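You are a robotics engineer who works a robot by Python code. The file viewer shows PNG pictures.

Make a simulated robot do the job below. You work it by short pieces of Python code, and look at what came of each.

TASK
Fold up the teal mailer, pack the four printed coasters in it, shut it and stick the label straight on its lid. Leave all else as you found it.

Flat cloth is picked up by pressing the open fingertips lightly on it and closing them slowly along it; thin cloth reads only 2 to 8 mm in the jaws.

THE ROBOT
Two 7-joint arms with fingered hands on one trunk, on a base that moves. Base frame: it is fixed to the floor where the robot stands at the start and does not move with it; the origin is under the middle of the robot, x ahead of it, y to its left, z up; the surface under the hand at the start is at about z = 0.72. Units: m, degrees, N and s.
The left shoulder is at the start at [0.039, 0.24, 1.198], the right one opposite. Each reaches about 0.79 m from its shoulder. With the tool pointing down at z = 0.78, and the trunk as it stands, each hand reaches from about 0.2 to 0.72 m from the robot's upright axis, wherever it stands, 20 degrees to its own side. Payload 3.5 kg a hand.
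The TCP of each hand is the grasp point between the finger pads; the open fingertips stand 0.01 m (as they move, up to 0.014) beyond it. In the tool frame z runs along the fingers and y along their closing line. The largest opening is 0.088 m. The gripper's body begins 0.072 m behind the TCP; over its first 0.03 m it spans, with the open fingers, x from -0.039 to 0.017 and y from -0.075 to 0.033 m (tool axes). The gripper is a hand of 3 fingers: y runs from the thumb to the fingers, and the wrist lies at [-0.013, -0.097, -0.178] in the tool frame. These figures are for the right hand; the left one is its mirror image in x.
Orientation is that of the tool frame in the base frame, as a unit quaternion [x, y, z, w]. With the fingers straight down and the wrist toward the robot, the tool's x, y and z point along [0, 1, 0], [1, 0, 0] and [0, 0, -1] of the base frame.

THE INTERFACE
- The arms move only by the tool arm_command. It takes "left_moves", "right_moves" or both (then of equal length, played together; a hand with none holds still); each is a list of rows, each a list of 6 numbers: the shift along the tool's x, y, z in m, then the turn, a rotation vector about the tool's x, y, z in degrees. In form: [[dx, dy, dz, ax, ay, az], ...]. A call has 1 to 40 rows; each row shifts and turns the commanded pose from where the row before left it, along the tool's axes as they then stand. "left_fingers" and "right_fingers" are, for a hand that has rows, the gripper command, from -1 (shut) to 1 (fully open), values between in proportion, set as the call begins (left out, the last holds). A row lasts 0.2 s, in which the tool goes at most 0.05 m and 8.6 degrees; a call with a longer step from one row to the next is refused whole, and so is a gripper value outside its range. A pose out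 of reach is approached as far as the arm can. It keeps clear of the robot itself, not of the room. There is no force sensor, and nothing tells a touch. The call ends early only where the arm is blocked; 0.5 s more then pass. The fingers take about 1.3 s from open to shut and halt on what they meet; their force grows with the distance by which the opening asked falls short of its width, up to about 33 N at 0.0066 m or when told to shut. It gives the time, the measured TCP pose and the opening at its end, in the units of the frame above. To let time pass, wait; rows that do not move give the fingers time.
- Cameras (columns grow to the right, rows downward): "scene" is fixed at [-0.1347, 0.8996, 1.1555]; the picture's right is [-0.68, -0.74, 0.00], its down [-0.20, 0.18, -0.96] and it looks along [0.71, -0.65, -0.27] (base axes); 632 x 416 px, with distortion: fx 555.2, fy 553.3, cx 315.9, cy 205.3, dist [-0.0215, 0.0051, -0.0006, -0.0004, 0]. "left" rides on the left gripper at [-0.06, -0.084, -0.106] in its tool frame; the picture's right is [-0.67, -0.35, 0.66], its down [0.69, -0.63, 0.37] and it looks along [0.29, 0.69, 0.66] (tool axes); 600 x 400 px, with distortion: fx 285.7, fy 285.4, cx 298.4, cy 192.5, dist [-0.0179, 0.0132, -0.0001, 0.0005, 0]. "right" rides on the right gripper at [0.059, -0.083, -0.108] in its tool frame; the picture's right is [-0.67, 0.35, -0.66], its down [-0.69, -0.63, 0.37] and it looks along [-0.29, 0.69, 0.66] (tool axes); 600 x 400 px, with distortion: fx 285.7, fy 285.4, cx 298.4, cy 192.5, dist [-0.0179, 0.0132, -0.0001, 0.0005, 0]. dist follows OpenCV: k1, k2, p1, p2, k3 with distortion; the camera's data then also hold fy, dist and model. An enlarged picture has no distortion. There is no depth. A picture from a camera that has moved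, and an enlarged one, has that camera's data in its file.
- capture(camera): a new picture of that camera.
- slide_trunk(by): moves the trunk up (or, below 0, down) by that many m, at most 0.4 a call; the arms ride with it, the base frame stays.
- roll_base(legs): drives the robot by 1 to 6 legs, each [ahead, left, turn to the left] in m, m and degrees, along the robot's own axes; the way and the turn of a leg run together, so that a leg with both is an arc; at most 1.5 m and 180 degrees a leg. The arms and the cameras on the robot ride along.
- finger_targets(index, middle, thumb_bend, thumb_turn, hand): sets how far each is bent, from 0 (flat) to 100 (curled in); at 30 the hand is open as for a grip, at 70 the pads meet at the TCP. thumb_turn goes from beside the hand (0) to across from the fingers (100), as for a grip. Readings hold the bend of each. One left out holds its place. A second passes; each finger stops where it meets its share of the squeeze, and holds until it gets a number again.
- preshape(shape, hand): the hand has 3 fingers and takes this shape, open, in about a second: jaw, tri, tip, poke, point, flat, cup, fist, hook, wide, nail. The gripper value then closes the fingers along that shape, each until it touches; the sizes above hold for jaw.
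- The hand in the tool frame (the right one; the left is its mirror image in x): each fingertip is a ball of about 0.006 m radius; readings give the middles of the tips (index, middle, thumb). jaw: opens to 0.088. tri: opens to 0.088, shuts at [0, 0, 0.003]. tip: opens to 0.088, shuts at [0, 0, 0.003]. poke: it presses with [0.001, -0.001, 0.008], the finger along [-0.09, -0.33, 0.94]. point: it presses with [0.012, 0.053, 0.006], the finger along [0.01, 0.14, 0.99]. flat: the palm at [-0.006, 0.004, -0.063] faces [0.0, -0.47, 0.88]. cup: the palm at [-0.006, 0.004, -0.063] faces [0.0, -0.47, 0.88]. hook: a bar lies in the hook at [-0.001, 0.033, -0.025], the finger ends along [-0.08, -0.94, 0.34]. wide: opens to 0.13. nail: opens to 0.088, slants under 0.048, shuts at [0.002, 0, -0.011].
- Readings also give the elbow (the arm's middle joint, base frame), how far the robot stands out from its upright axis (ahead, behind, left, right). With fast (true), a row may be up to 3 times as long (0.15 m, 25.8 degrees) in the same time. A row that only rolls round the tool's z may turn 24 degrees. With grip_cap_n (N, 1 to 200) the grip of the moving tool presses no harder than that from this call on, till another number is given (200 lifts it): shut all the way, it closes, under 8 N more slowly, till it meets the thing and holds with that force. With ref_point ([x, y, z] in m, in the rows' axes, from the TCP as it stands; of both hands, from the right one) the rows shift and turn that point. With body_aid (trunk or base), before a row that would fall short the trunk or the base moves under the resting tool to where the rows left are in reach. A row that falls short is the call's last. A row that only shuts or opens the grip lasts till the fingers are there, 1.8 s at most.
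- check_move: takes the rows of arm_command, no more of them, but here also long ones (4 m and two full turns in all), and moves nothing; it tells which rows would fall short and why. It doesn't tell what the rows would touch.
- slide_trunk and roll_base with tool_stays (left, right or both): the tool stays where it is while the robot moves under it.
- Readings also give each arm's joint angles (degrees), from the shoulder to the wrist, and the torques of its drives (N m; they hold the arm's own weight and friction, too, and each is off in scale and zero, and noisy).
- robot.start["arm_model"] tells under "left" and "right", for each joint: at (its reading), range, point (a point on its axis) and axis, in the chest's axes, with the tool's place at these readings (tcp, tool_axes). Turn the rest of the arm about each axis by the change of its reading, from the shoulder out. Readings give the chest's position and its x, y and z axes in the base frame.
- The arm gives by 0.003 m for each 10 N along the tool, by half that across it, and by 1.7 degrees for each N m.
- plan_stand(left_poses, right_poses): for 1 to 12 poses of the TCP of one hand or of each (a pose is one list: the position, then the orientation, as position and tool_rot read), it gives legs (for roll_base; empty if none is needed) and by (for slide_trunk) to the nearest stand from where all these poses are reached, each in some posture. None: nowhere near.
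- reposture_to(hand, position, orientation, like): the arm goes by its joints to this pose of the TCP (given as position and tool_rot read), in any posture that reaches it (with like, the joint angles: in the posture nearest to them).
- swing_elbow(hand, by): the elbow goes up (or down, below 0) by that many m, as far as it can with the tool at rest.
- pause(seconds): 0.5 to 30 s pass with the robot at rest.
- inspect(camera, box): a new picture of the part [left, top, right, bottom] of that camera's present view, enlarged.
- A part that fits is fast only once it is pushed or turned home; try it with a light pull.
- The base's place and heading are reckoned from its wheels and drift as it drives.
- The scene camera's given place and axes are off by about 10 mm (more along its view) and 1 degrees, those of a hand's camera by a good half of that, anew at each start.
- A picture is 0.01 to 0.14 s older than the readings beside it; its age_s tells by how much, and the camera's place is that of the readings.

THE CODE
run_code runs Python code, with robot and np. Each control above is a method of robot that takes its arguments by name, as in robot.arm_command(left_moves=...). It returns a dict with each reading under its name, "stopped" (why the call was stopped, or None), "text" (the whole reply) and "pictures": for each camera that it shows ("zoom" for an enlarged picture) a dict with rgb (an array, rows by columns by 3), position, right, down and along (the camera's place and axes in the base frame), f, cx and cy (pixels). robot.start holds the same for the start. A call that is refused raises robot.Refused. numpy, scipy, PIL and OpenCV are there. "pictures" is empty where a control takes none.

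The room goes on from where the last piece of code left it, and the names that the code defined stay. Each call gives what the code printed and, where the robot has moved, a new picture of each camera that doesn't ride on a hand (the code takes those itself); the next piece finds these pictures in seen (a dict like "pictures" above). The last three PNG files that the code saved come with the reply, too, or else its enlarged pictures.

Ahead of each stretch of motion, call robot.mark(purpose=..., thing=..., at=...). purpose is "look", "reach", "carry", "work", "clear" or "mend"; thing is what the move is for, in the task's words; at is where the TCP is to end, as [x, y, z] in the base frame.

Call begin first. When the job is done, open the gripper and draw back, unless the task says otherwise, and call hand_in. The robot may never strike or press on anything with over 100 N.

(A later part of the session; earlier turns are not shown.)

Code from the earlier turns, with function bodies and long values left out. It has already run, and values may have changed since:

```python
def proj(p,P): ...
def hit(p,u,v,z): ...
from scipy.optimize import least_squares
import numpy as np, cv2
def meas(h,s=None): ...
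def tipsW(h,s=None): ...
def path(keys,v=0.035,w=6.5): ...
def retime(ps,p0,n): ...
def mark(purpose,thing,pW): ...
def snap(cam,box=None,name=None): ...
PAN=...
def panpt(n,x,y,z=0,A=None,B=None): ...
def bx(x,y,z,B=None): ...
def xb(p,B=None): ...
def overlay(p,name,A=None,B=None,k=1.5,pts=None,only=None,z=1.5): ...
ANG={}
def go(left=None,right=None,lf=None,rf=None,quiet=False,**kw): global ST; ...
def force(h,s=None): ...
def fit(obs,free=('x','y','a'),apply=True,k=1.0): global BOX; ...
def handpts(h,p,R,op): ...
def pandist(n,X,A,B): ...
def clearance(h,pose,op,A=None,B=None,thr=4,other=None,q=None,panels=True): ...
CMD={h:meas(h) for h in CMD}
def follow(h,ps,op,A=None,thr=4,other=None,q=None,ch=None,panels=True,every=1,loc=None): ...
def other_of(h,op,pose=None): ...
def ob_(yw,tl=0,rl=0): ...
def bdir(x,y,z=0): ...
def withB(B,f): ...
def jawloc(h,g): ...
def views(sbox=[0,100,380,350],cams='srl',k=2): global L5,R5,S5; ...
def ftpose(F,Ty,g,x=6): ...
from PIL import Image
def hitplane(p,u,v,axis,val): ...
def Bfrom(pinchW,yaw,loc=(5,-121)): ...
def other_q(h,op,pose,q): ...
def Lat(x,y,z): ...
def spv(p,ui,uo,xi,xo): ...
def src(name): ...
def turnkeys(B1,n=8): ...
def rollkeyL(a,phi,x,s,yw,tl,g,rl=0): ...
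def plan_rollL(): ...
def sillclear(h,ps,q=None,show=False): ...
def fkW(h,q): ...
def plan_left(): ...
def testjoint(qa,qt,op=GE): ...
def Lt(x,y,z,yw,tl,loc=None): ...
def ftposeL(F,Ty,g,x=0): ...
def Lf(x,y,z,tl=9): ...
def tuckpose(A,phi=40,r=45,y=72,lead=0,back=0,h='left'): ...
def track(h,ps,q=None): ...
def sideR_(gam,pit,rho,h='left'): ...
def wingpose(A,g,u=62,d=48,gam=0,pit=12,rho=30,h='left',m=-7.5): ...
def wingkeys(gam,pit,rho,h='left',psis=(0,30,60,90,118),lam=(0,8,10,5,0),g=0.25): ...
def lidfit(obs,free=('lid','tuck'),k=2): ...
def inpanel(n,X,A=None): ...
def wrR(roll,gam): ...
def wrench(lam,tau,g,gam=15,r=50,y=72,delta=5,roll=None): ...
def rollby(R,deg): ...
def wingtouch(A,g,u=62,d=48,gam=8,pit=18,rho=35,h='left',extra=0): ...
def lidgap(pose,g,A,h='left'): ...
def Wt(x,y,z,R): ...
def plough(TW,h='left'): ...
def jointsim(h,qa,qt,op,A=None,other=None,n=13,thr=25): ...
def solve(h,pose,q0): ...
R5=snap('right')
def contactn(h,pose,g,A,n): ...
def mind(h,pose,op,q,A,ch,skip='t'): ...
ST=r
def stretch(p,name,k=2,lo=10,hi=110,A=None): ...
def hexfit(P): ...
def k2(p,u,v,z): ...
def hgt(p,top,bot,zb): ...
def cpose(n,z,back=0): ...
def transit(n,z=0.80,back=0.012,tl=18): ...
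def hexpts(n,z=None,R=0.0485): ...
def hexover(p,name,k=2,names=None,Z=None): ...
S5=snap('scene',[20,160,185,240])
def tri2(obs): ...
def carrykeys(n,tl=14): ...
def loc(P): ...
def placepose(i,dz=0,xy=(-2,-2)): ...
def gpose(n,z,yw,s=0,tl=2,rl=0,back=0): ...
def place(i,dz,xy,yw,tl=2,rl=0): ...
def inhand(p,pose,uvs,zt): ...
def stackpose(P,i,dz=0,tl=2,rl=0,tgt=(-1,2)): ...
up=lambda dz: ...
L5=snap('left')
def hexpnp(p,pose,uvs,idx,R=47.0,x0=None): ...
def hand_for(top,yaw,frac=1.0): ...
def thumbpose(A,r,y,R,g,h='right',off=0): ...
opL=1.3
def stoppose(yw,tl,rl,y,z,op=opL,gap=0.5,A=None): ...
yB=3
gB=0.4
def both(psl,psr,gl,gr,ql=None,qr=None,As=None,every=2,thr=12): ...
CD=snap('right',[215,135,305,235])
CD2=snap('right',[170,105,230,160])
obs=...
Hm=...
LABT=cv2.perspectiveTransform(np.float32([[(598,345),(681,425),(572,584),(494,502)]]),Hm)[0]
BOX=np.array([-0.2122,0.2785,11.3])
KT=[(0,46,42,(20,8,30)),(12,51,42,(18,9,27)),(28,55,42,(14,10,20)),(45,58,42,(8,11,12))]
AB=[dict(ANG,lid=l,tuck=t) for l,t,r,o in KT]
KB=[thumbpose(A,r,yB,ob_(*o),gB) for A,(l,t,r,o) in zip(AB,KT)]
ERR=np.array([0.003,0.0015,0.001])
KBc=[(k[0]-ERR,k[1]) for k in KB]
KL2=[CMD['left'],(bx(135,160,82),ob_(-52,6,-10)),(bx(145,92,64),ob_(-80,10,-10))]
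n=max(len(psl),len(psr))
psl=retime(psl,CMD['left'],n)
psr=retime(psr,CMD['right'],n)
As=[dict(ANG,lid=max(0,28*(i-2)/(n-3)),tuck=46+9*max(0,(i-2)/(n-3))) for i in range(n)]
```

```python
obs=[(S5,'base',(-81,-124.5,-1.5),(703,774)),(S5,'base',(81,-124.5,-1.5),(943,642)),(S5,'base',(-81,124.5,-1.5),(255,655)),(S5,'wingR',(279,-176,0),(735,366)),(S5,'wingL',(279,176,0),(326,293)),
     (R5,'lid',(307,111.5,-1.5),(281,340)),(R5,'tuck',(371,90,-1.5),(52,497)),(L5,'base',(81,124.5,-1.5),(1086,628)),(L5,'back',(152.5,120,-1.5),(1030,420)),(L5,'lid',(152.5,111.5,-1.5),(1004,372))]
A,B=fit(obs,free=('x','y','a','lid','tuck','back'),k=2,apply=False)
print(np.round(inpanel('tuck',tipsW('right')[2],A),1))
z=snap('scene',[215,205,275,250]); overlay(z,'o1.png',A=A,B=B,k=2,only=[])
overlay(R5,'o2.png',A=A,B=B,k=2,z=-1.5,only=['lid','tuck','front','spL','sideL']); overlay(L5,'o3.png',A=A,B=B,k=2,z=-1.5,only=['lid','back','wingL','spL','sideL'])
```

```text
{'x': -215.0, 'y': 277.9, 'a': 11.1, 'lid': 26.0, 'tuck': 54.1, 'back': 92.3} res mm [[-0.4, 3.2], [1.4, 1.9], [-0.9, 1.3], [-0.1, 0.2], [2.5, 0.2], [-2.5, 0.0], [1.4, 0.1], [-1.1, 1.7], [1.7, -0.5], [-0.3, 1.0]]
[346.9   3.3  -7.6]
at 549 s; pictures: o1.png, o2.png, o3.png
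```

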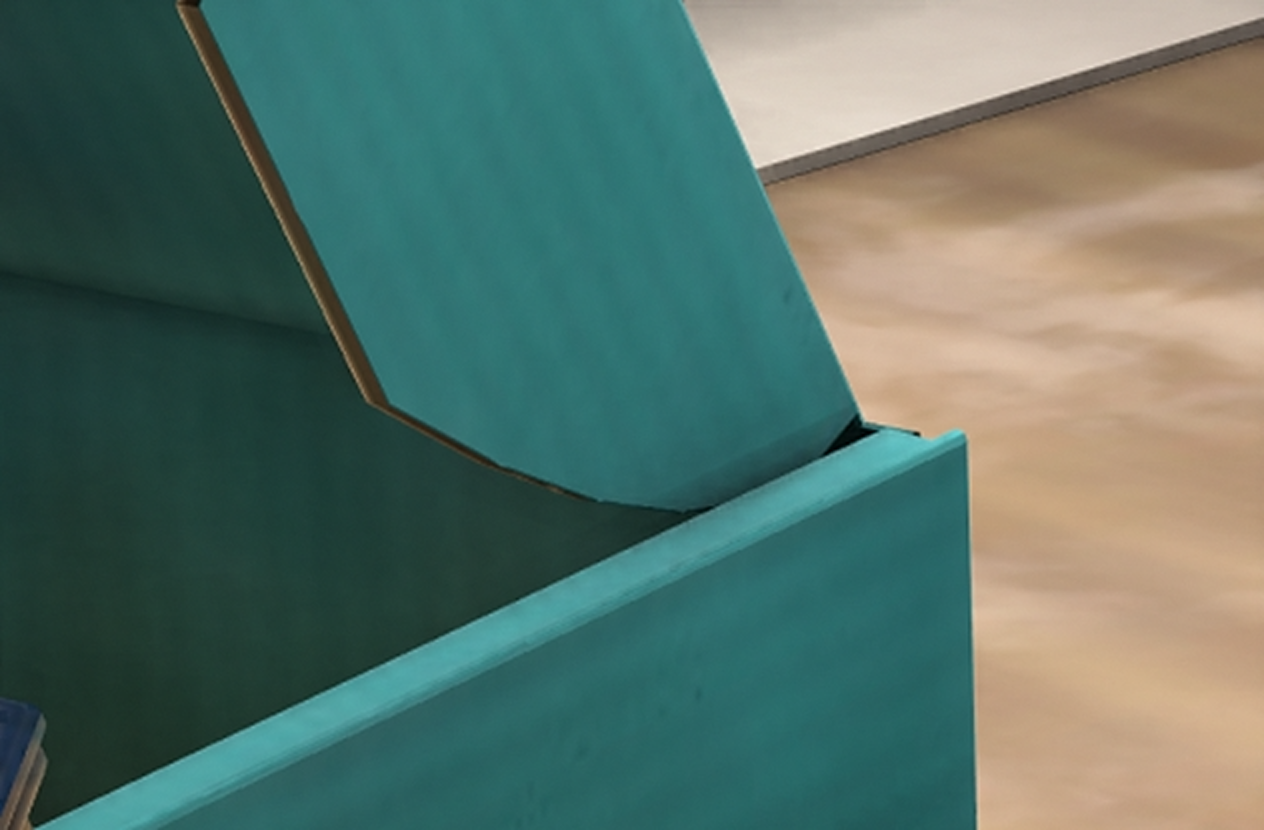

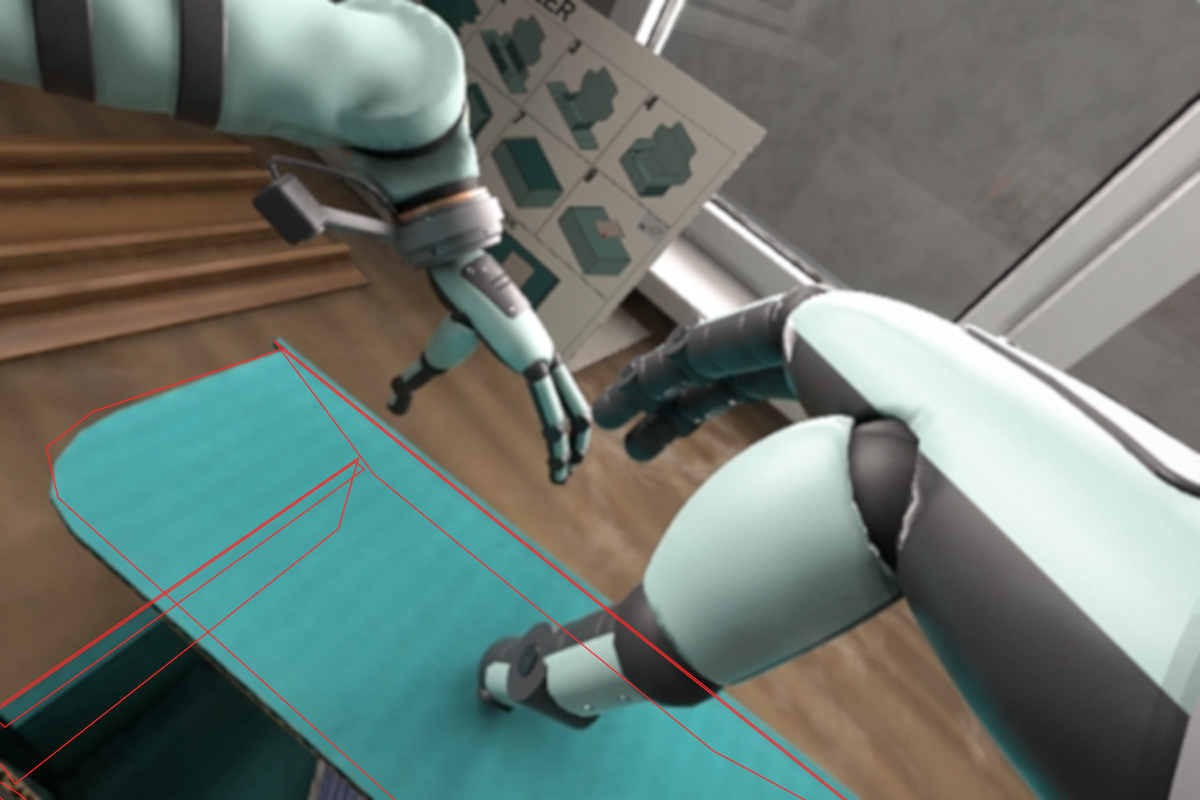

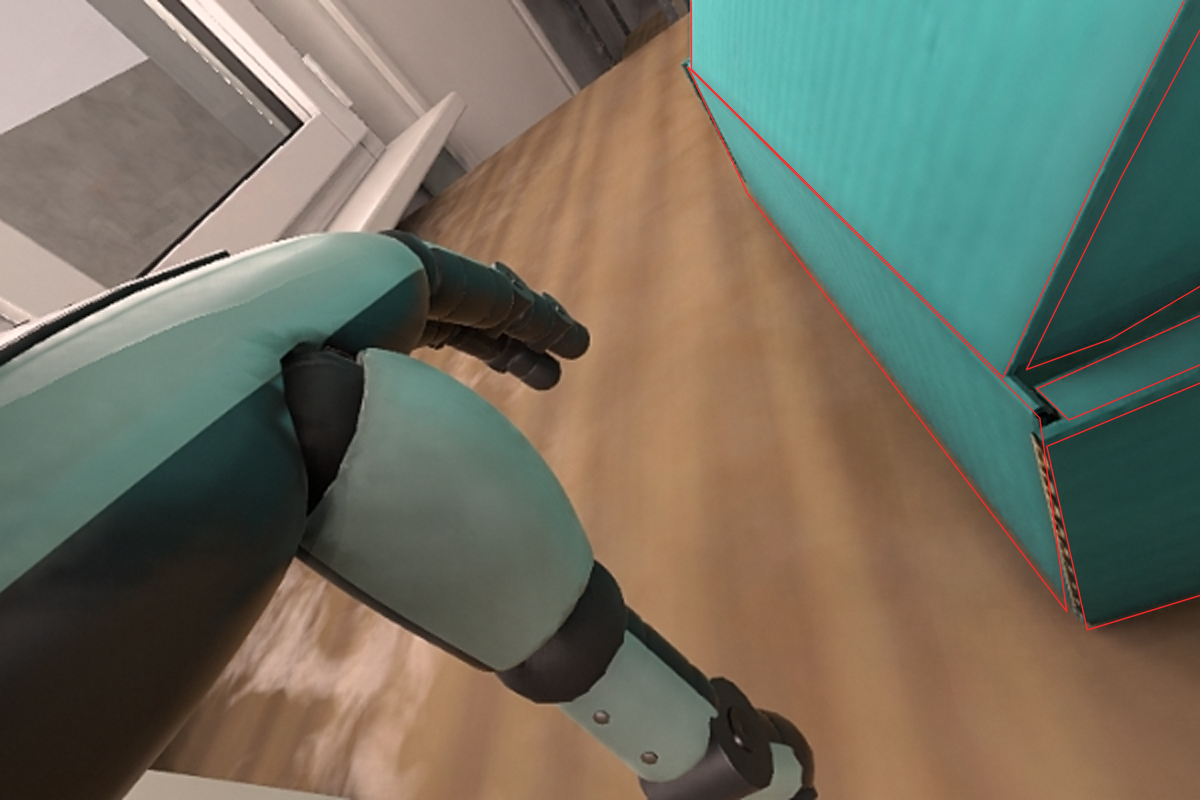

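```python
def fitl(obs,lines,free,apply=False,k=2,extra=None):
    # obs: points; lines: (pic,panel,(x0,y0,z0),(x1,y1,z1),(u,v)); 'dL' lengthens the tuck's tip
    global BOX
    def unpack(x):
        B=BOX.copy(); A=dict(ANG)
        for n,v in zip(free,x):
            if n=='x': B[0]=v/1000
            elif n=='y': B[1]=v/1000
            elif n=='a': B[2]=v
            else: A[n]=v
        return A,B
    x0=[{'x':BOX[0]*1000,'y':BOX[1]*1000,'a':BOX[2]}.get(n,ANG.get(n,0.)) for n in free]
    def pt(n,c,A,B): return panpt(n,c[0]+(A.get('dL',0) if n=='tuck' and c[0]>340 else 0),c[1],c[2],A,B)
    def res(x):
        A,B=unpack(x); r=[]
        for p,n,c,(u,v) in obs:
            X=pt(n,c,A,B); r+=list((proj(p,X)-(np.array([u,v])+0.5)/k+0.5)*np.linalg.norm(X-p['position'])/p['f']*1000)
        for p,n,c0,c1,(u,v) in lines:
            a,b=pt(n,c0,A,B),pt(n,c1,A,B); d=hit(p,(u+0.5)/k-0.5,(v+0.5)/k-0.5,p['position'][2]-1)-p['position']; m=np.cross(b-a,d); m/=np.linalg.norm(m)
            r.append(1000*np.dot(a-p['position'],m))
        return np.array(r)
    s=least_squares(res,np.array(x0,float)); A,B=unpack(s.x)
    print(dict(zip(free,np.round(s.x,1).tolist())),'res',np.round(s.fun,1).tolist())
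    if apply: BOX=B; ANG.update(A)
    return A,B
o2=[o for o in obs if o[1]!='tuck']
TIPo=((371,90,-1.5),(371,-90,-1.5)); TIPm=((371,90,0),(371,-90,0))
ln=[(R5,'tuck',*TIPo,(72,533)),(R5,'tuck',*TIPo,(170,618)),(R5,'tuck',*TIPo,(367,797)),(S5,'tuck',*TIPm,(300,167)),(S5,'tuck',*TIPm,(440,186))]
A,B=fitl(o2,ln,('x','y','a','lid','tuck','back','dL'))
A,B=fitl(o2,ln,('x','y','a','lid','tuck','back'))
print(np.round(inpanel('tuck',tipsW('right')[2],A),1))
```

```text
{'x': -215.0, 'y': 277.8, 'a': 11.2, 'lid': 26.1, 'tuck': 57.5, 'back': 92.2, 'dL': 1.7} res [-0.2, 3.2, 1.5, 1.8, -0.9, 1.4, 0.4, -0.2, 2.9, -0.2, -1.9, -0.3, -1.0, 1.6, 1.5, -0.4, -0.5, 1.0, 0.2, -0.2, -0.0, 0.3, -0.3]
{'x': -215.0, 'y': 277.7, 'a': 11.1, 'lid': 26.1, 'tuck': 57.7, 'back': 92.3} res [-0.3, 3.3, 1.5, 1.9, -0.9, 1.4, 0.1, 0.2, 2.6, 0.3, -2.4, 0.1, -1.1, 1.4, 1.6, -0.7, -0.3, 0.8, 1.0, 0.7, 0.8, -0.1, -0.7]
[346.4   3.3 -10.1]
at 549 s; pictures: none, as the robot has not moved
```

```python
A,B=fitl(o2,ln,('x','y','a','lid','tuck','back','dL'),apply=True)
PAN['tuck']=(PAN['tuck'][0],PAN['tuck'][1],PAN['tuck'][2],[(307,107),(352,107),(362,104),(369,97),(372.7,86),(372.7,-86),(369,-97),(362,-104),(352,-107),(307,-107)]); ANG['dL']=0
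A45=dict(ANG,lid=45,tuck=58,back=90)
for rl in (-10,-15,-19):
  for yw in (-89,-90.5):
    k=stoppose(yw,10,rl,30,36,gap=1.5,A=A45); H=handpts('left',*k,opL); q,e=solve('left',k,ST['left_joint angles'])
    print(yw,rl,np.round(xb(k[0])),{f:np.round(((pandist('back',H[f][0],A45,BOX)-H[f][1])*1000)[[0,5,9]],1).tolist() for f in 'ti'},[np.round(xb(H[f][0][0])).tolist() for f in 'ti'],clearance('left',k,opL,A=A45,thr=12),np.round(q),round(e,3))
pm_,Rm_=meas('left'); print(np.round(Rm_.inv().apply(tipsW('left')-pm_)*1000,1))
```

```text
{'x': -215.0, 'y': 277.8, 'a': 11.2, 'lid': 26.1, 'tuck': 57.5, 'back': 92.2, 'dL': 1.7} res [-0.2, 3.2, 1.5, 1.8, -0.9, 1.4, 0.4, -0.2, 2.9, -0.2, -1.9, -0.3, -1.0, 1.6, 1.5, -0.4, -0.5, 1.0, 0.2, -0.2, -0.0, 0.3, -0.3]
-89 -10 [92. 30. 36.] {'t': [1.9, 3.2, 3.4], 'i': [2.1, 1.5, 2.5]} [[89.0, 85.0, 26.0], [89.0, -25.0, 45.0]] t0-back:2 t13-lid:4 i5-back:2 i11-lid:4 cam-lid:11 cam-wingL:12 [ 61.  28. -40.  55. 117. -76. -36.] 0.0
-90.5 -10 [93. 30. 36.] {'t': [4.5, 5.8, 5.9], 'i': [1.8, 1.5, 2.7]} [[92.0, 85.0, 26.0], [89.0, -25.0, 45.0]] t0-back:5 t13-lid:6 i5-back:2 i11-lid:4 [ 62.  27. -40.  53. 118. -78. -38.] 0.0
-89 -15 [92. 30. 36.] {'t': [1.5, 4.5, 6.2], 'i': [3.3, 3.9, 5.8]} [[89.0, 85.0, 26.0], [90.0, -25.0, 45.0]] t0-back:1 t13-lid:8 i0-back:3 i10-lid:7 [ 64.  25. -40.  48. 122. -81. -36.] 0.0
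-90.5 -15 [92. 30. 36.] {'t': [2.6, 5.4, 7.1], 'i': [1.5, 2.3, 4.4]} [[90.0, 85.0, 26.0], [89.0, -25.0, 45.0]] t0-back:3 t13-lid:8 i0-back:2 i10-lid:6 [ 64.  25. -40.  46. 123. -83. -37.] 0.0
-89 -19 [93. 30. 36.] {'t': [1.5, 5.8, 8.7], 'i': [4.7, 6.1, 8.7]} [[89.0, 85.0, 26.0], [92.0, -25.0, 45.0]] t0-back:2 t13-lid:11 i0-back:5 i10-lid:10 [ 66.  23. -39.  40. 126. -85. -36.] 0.0
-90.5 -19 [91. 30. 36.] {'t': [1.5, 5.7, 8.5], 'i': [1.8, 3.5, 6.3]} [[89.0, 85.0, 26.0], [89.0, -25.0, 45.0]] t0-back:1 t13-lid:11 i0-back:2 i10-lid:8 [ 67.  23. -39.  39. 127. -87. -37.] 0.0
[[ -4.9  56.1  -1. ]
 [  8.8  56.7   0.1]
 [  0.3 -55.2  -1.7]]
at 549 s; pictures: none, as the robot has not moved
```

```python
SP=stoppose(-90,10,-15,30,37,gap=0.0,A=A45)
ERR=np.array([0.002,0.0015,0.0015])
def tb(lam,tau,o,r=40,back=91,off=2.5,B=None):
    A=dict(ANG,lid=lam,tuck=tau,back=back); k=withB(BOX if B is None else B,lambda:thumbpose(A,r,yB,ob_(*o),gB,off=off)); return (k[0]-ERR,k[1]),A
k1,A1_=tb(35,58,(11,10,16),back=92); k2_,A2_=tb(43,60,(8,11,12),back=92)
print(np.round(xb(CMD['right'][0]),1),np.round(xb(tb(26.1,57.5,(14,10,20),back=92.2)[0][0]),1))
psr=path([CMD['right'],k1,k2_],v=0.007,w=5)
psl=path([CMD['left'],(SP[0]+bdir(24,14)+[0,0,0.008],SP[1]),(SP[0]+bdir(7,1),SP[1]),SP],v=[0.02,0.01,0.0035],w=5); print(len(psl),len(psr))
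n=max(len(psl),len(psr)); psl=retime(psl,CMD['left'],n); psr=retime(psr,CMD['right'],n)
As=[dict(ANG,lid=26+17*(i+1)/n,tuck=58) for i in range(n)]
both(psl,psr,opL,gB,As=As,thr=8)
mark('work','lid of the teal mailer',psr[-1][0])
go(left=psl,right=psr)
print(np.round(xb(tipsW('right')),1),force('right')[0]); print(np.round(xb(tipsW('left')),1),force('left')[0])
ANG.update(lid=43,tuck=60,back=92)
views([100,130,300,300])
```

```text
[  1.6   8.4 230. ] [ -2.1   8.  229.4]
10 9
0 [138  77  58] [ 65  30 -37  45 123 -81 -37] e0.000  |R [ -3   8 227] t0-tuck:2 | arms 143 i m
2 [121  52  49] [ 69  25 -38  37 126 -87 -41] e0.000  |R [-12   7 220] t0-tuck:2 | arms 134 i m
4 [107  38  41] [ 67  24 -38  40 124 -85 -39] e0.000  |R [-21   7 213] t0-tuck:2 | arms 129 palm m
6 [97 31 37] [ 65  24 -39  44 123 -83 -38] e0.000  |R [-29   6 204] t0-tuck:2 | arms 123 palm m
8 [91 30 37] [ 64  25 -40  47 122 -82 -36] e0.000 t0-back:3 i0-back:3 |R [-36   6 195] t0-tuck:1 | arms 120 i m
9 [90 30 37] [ 64  25 -40  48 122 -82 -36] e0.000 t0-back:1 i0-back:2 i10-lid:7 |R [-40   5 190] t0-tuck:0 | arms 118 i m
left W [-0.1306  0.3243  0.7583] err mm [ 2.1 -0.3  0.7] rot [-0.3  0.  -0.1] gap 0.1015 bend [27.0, 26.0, 3.0, 99.0] q [ 64  25 -39  48 121 -83 -35] elbow [-0.37  0.56  0.96]
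right W [-0.2512  0.2762  0.9121] err mm [3.8 1.1 1.5] rot [ 0.2  0.2 -0. ] gap 0.059 bend [42.0, 42.0, 44.0, 99.0] q [ 69  41 -58 127  60 -97 108] elbow [-0.37 -0.09  1.  ]
[[ -0.7  14.9 196. ]
 [  1.3   0.6 193.8]
 [-72.7   2.2 182.4]] [-3.1 -1.   2.2]
[[ 89.7 -25.7  49.6]
 [102.7 -26.5  45.1]
 [ 90.1  83.9  29.7]] [-2.7  0.1  0.6]
at 551 s; pictures: scene, o1.png, o2.png, o3.png
```

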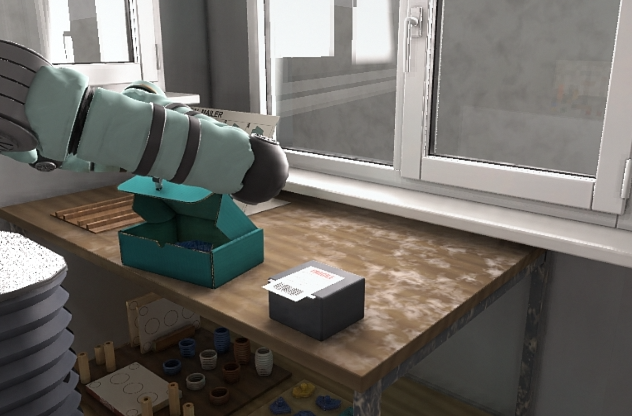

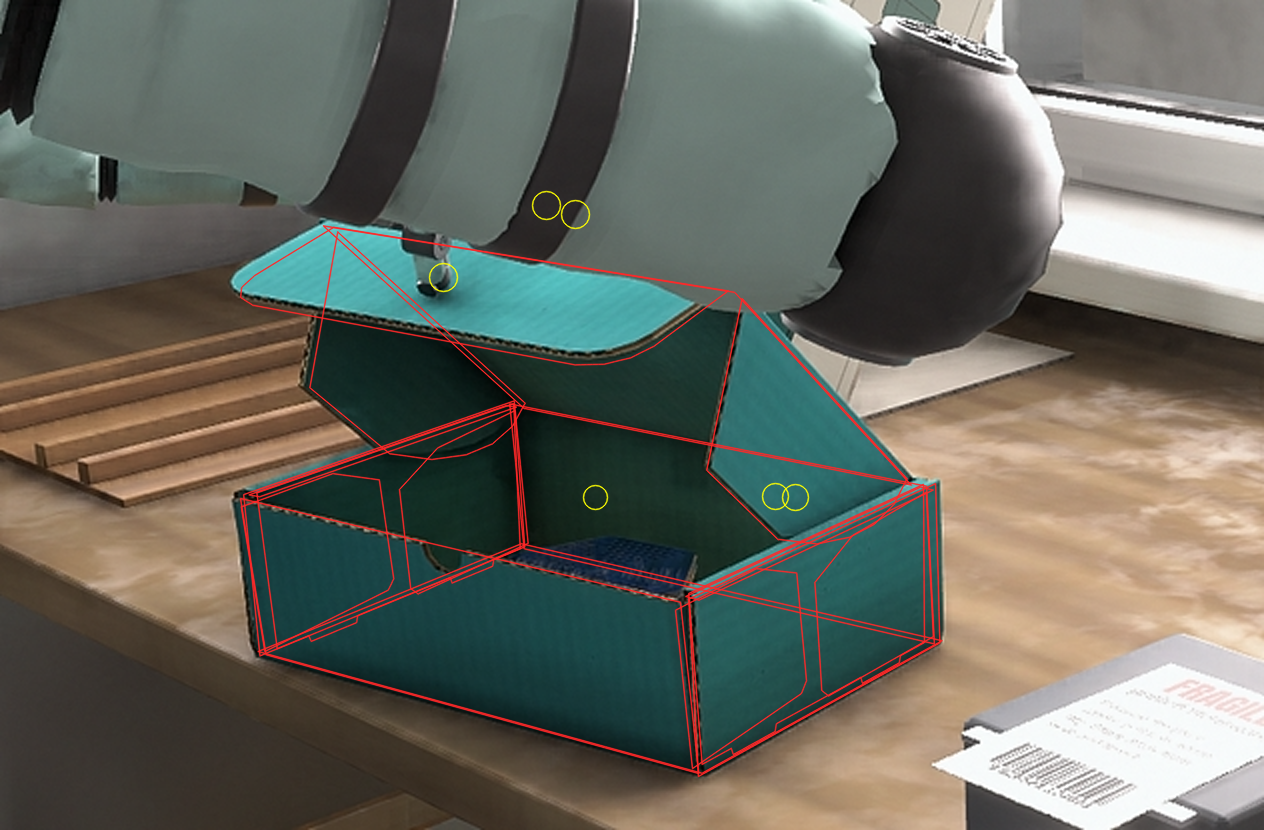

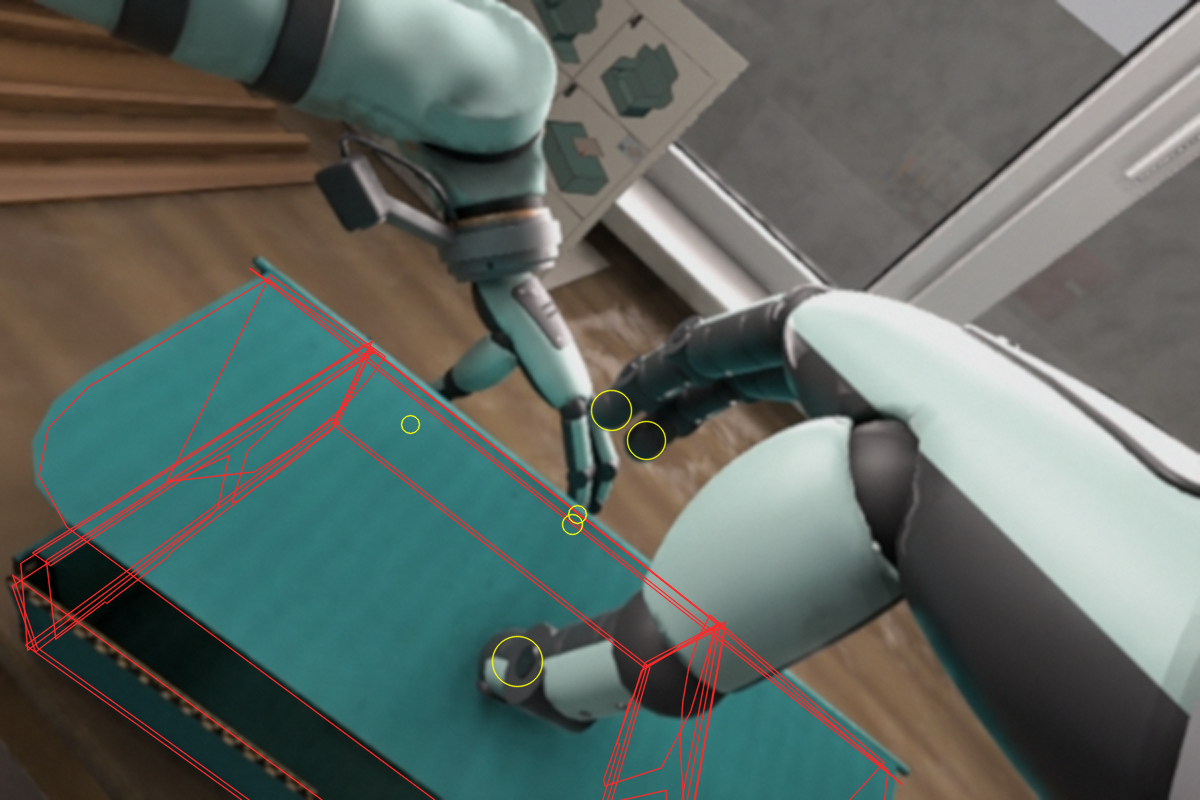

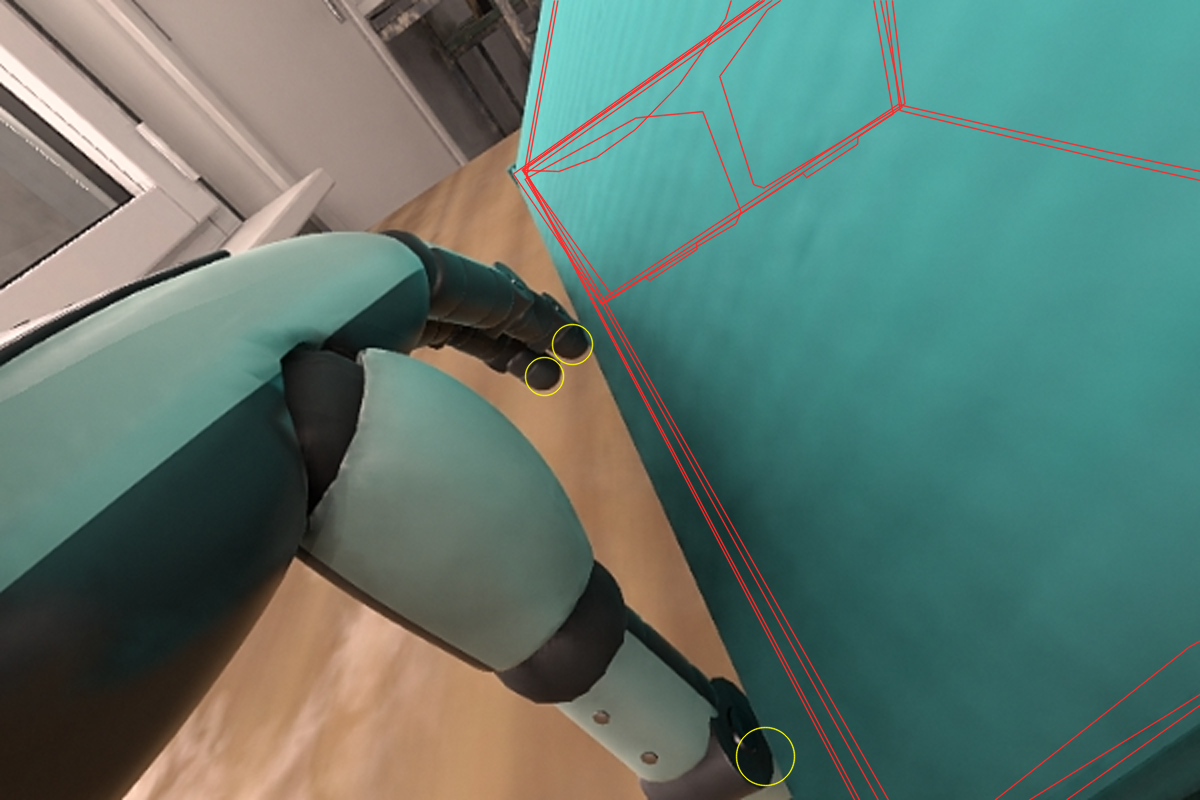

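```python
B3=BOX.copy(); B3[:2]+=bdir(3,0)[:2]
ERR=np.array([0.003,0.0012,0.0015])
KS=[(47,72,(5,15,8)),(51,85,(2,19,3)),(55,95,(0,22,0)),(59,99,(0,21,0))]
KK=[]
for lam,tau,o in KS:
    k,A=tb(lam,tau,o,back=90,off=2,B=B3); KK.append(k)
    kk=(k[0]+ERR,k[1]); H=handpts('right',*kk,gB)
    print(lam,tau,np.round(xb(k[0]),1),'finger-lid %.1f'%(min((pandist('lid',H[f][0],A,B3)-H[f][1]).min() for f in 'im')*1000),'tip z %.0f'%xb(panpt('tuck',372.7,0,0,A,B3))[2],clearance('right',kk,gB,A=A,B=B3,thr=4,other=other_of('left',opL)))
psr=path([CMD['right']]+KK,v=0.005,w=3); print(len(psr)); follow('right',psr,gB,panels=False,every=3)
```

```text
47 72 [-37.8   3.9 178.3] finger-lid 18.8 tip z 148 t0-tuck:2
51 85 [-40.8   2.9 161.6] finger-lid 15.2 tip z 124 t0-tuck:2
55 95 [-41.7   2.4 147.1] finger-lid 12.8 tip z 106 t0-tuck:2
59 99 [-42.8   2.4 133.8] finger-lid 8.8 tip z 93 t0-tuck:2
13
0 [-39   5 186] [ 69  39 -59 127  57 -99 110]  
3 [-38   4 174] [  68   36  -63  127   51 -106  115]  
6 [-41   3 162] [  67   34  -66  127   47 -113  118]  
9 [-42   2 147] [  65   31  -70  126   42 -117  120]  
12 [-43   2 134] [  65   31  -71  125   41 -115  120]
at 551 s; pictures: none, as the robot has not moved
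```

```python
KS=[(47,72,(5,13,8)),(51,85,(2,16,3)),(55,95,(0,18,0)),(59,99,(0,17,0))]
KK=[tb(lam,tau,o,back=90,off=2,B=B3)[0] for lam,tau,o in KS]
psr=path([CMD['right']]+KK,v=0.005,w=3)
mark('work','tuck flap of the teal mailer',psr[-1][0])
go(right=psr)
print(np.round(xb(tipsW('right')),1),force('right')[0]); print(np.round(xb(tipsW('left')),1),force('left')[0])
BOX=B3; ANG.update(lid=59,tuck=99,back=90)
views([100,160,280,300])
```

```text
left W [-0.1309  0.3227  0.7583] err mm [ 1.8 -1.9  0.7] rot [-0.3  0.  -0.1] gap 0.0992 bend [27.0, 26.0, 10.0, 98.0] q [ 64  25 -39  48 122 -83 -35] elbow [-0.37  0.56  0.96]
right W [-0.2559  0.2746  0.855 ] err mm [0.7 2.6 3. ] rot [-0.4  0.2  0. ] gap 0.0601 bend [42.0, 42.0, 43.0, 99.0] q [  66   31  -69  124   48 -116  120] elbow [-0.37 -0.05  0.96]
[[ -5.2  10.1 141.4]
 [ -5.2  -4.5 142.4]
 [-76.4   3.5 121.5]] [-8.6 -3.   4.2]
[[ 89.1 -27.2  49.6]
 [102.1 -28.   45.1]
 [ 88.5  83.9  29.5]] [-1.1 -0.3  0.3]
at 554 s; pictures: scene, o1.png, o2.png, o3.png
```

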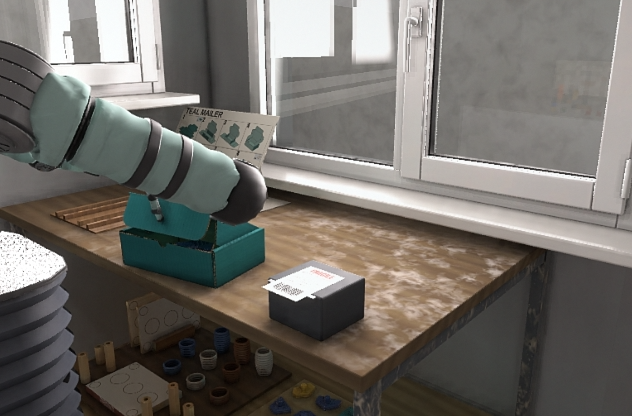

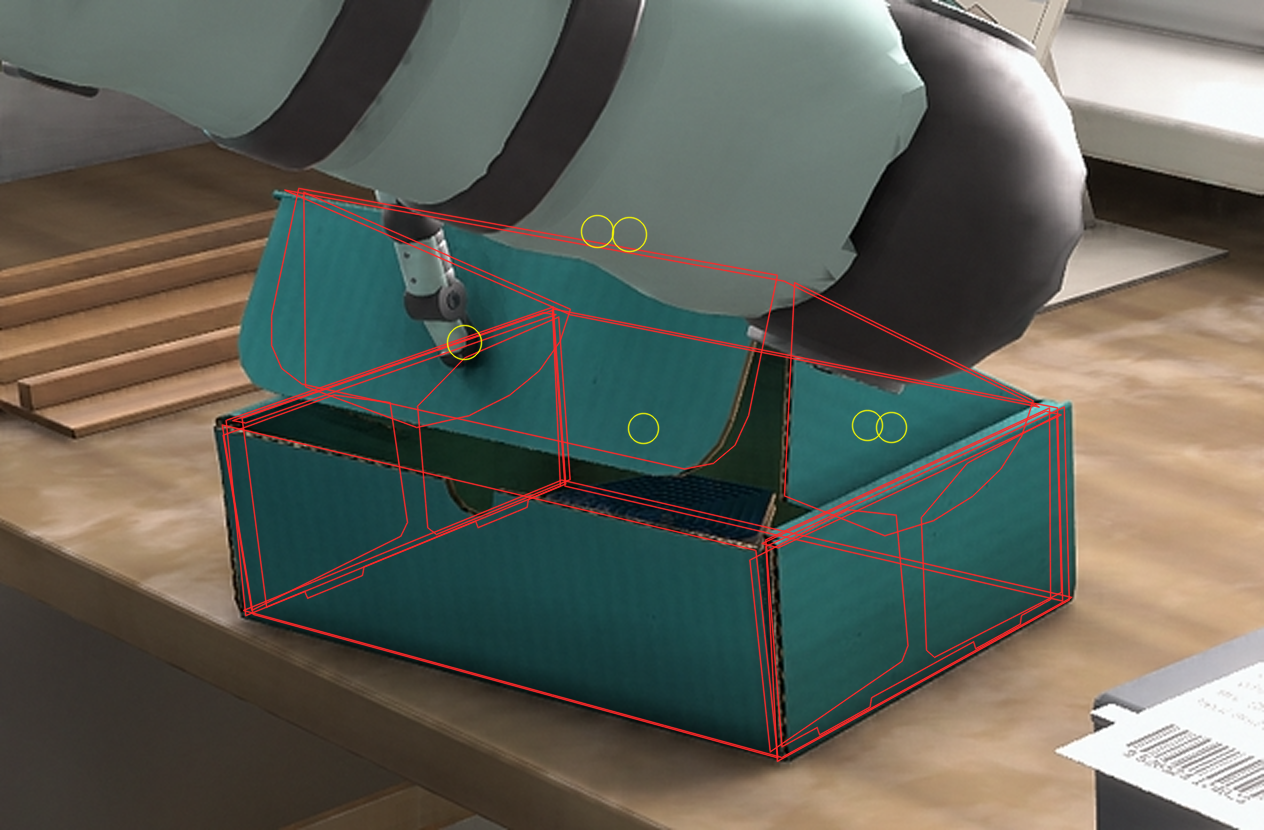

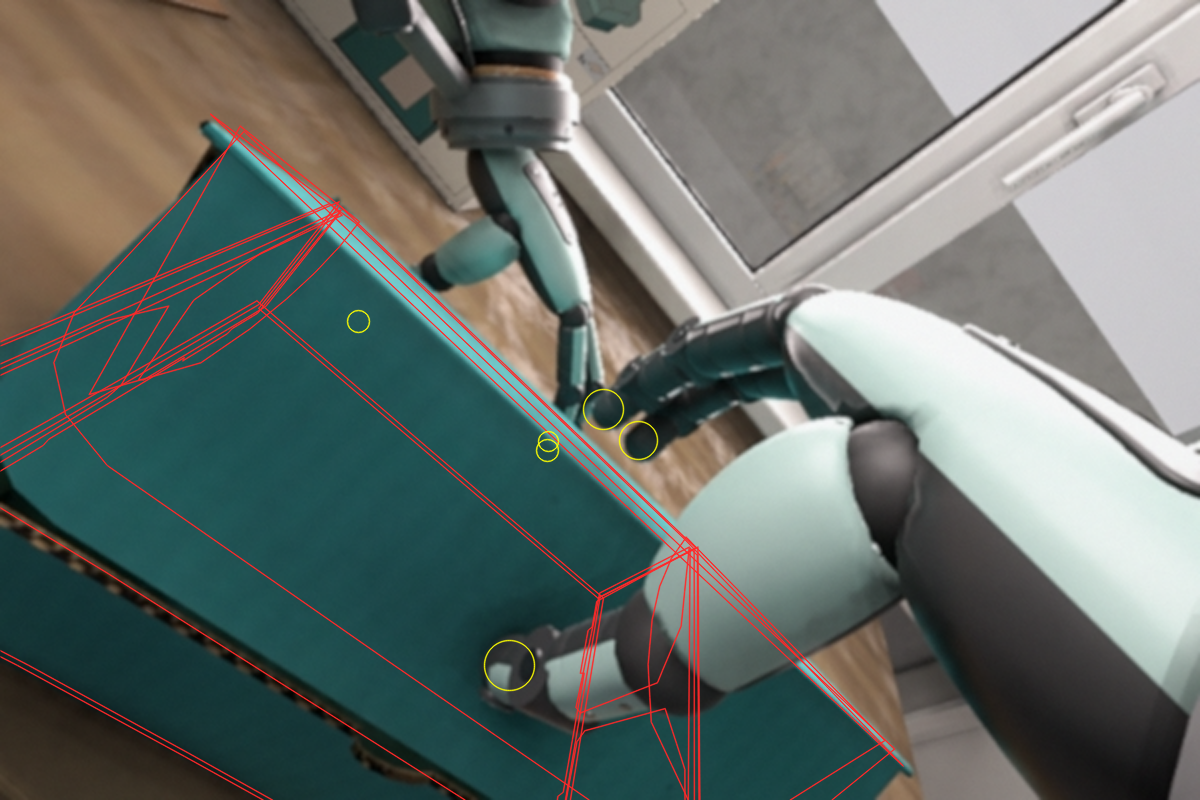

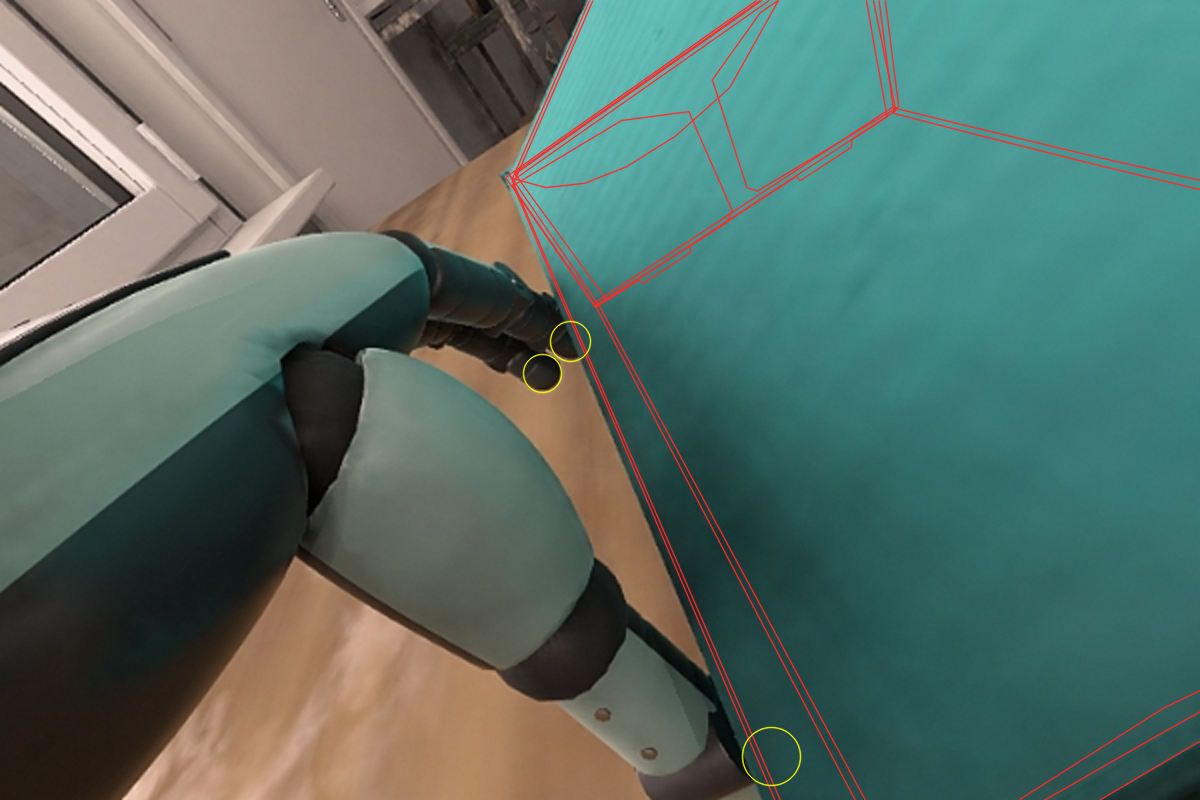

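```python
TIPo=((372.7,86,-1.5),(372.7,-86,-1.5)); FWm=((-152,120,0),(-152,-120,0))
def gapat(A,B):
    Wi=xb(panpt('front',-152,0,1.5,A,B)); lam=np.arange(50,80,0.05); T=np.array([xb(panpt('tuck',372.7,0,-1.5,dict(A,lid=l),B)) for l in lam]); i=np.argmin(abs(T[:,2]-Wi[2]))
    return 'entry lid %.1f gap %.1f; tip now %s wall %s'%(lam[i],T[i,0]-Wi[0],np.round(xb(panpt('tuck',372.7,0,-1.5,A,B)),1),np.round(Wi,1))
oS=[(S5,'base',(-81,-124.5,-1.5),(779,763)),(S5,'base',(81,-124.5,-1.5),(1074,600)),(S5,'base',(-81,124.5,-1.5),(243,616)),(S5,'front',(-152,120,0),(217,428)),(S5,'front',(-152,-120,0),(760,548)),(S5,'lid',(308.5,111.5,-1.5),(276,192)),(S5,'wingR',(279,-176,0),(785,497))]
lS=[(S5,'tuck',*TIPo,(300,396)),(S5,'tuck',*TIPo,(450,430)),(S5,'tuck',*TIPo,(650,474)),(S5,'tuck',(310,-107,0),(352,-107,0),(746,375)),(S5,'tuck',(310,107,-1.5),(352,107,-1.5),(255,275))]
oR=[(R5,'lid',(308.5,111.5,-1.5),(203,123)),(R5,'lid',(308.5,-111.5,-1.5),(912,772))]
lR=[(R5,'tuck',*TIPo,(62,529)),(R5,'tuck',*TIPo,(250,655)),(R5,'tuck',*TIPo,(440,785)),(R5,'front',*FWm,(0,513)),(R5,'front',*FWm,(200,641)),(R5,'front',*FWm,(330,727))]
oL=[(L5,'lid',(152.5,-111.5,-1.5),(511,177))]
A,B=fitl(oS+oR+oL,lS+lR,('x','y','a','lid','tuck','back','front','wingR')); print(gapat(A,B))
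A2,B2=fitl(oS,lS,('x','y','a','lid','tuck','back','front')); print(gapat(A2,B2))
print(np.round(inpanel('tuck',tipsW('right')[2],A),1),np.round(inpanel('lid',tipsW('right')[0],A),1))
overlay(R5,'o2.png',A=A,B=B,k=2,z=-1.5,only=['lid','tuck','front']); overlay(S5,'o1.png',A=A,B=B,k=2,z=-1.5,only=['lid','tuck','front','sideR'])
z=snap('scene',[190,225,240,262]); overlay(z,'o3.png',k=2,only=[])
```

```text
{'x': -211.5, 'y': 278.1, 'a': 11.5, 'lid': 58.0, 'tuck': 88.9, 'back': 92.0, 'front': 86.0, 'wingR': 87.1} res [2.6, 1.5, 1.8, 1.0, -1.8, 1.2, 0.8, -0.5, -1.0, 1.0, 0.2, -0.8, -0.4, 2.5, -1.0, -1.6, -0.8, 1.3, -1.1, 0.9, 0.6, 0.9, 0.8, -1.2, 0.7, -0.9, 0.1, 1.6, -0.7, 0.0, 0.9]
entry lid 65.5 gap -10.4; tip now [-91.6  -0.9  96.2] wall [-82.7  -0.9  73.9]
{'x': -210.2, 'y': 280.9, 'a': 11.7, 'lid': 58.2, 'tuck': 91.5, 'back': 92.1, 'front': 85.9} res [2.2, 0.2, 0.8, -0.2, -2.1, 0.2, 0.5, -1.3, -1.4, -0.1, -0.5, -0.7, 0.1, 2.3, 0.3, 0.6, 0.6, -1.0, 1.2]
entry lid 65.0 gap -7.6; tip now [-87.3   1.4  93.8] wall [-80.8   1.4  73.9]
[344.5   3.5  -3.8] [259.7  10.1 -15.4]
at 554 s; pictures: o2.png, o1.png, o3.png
```

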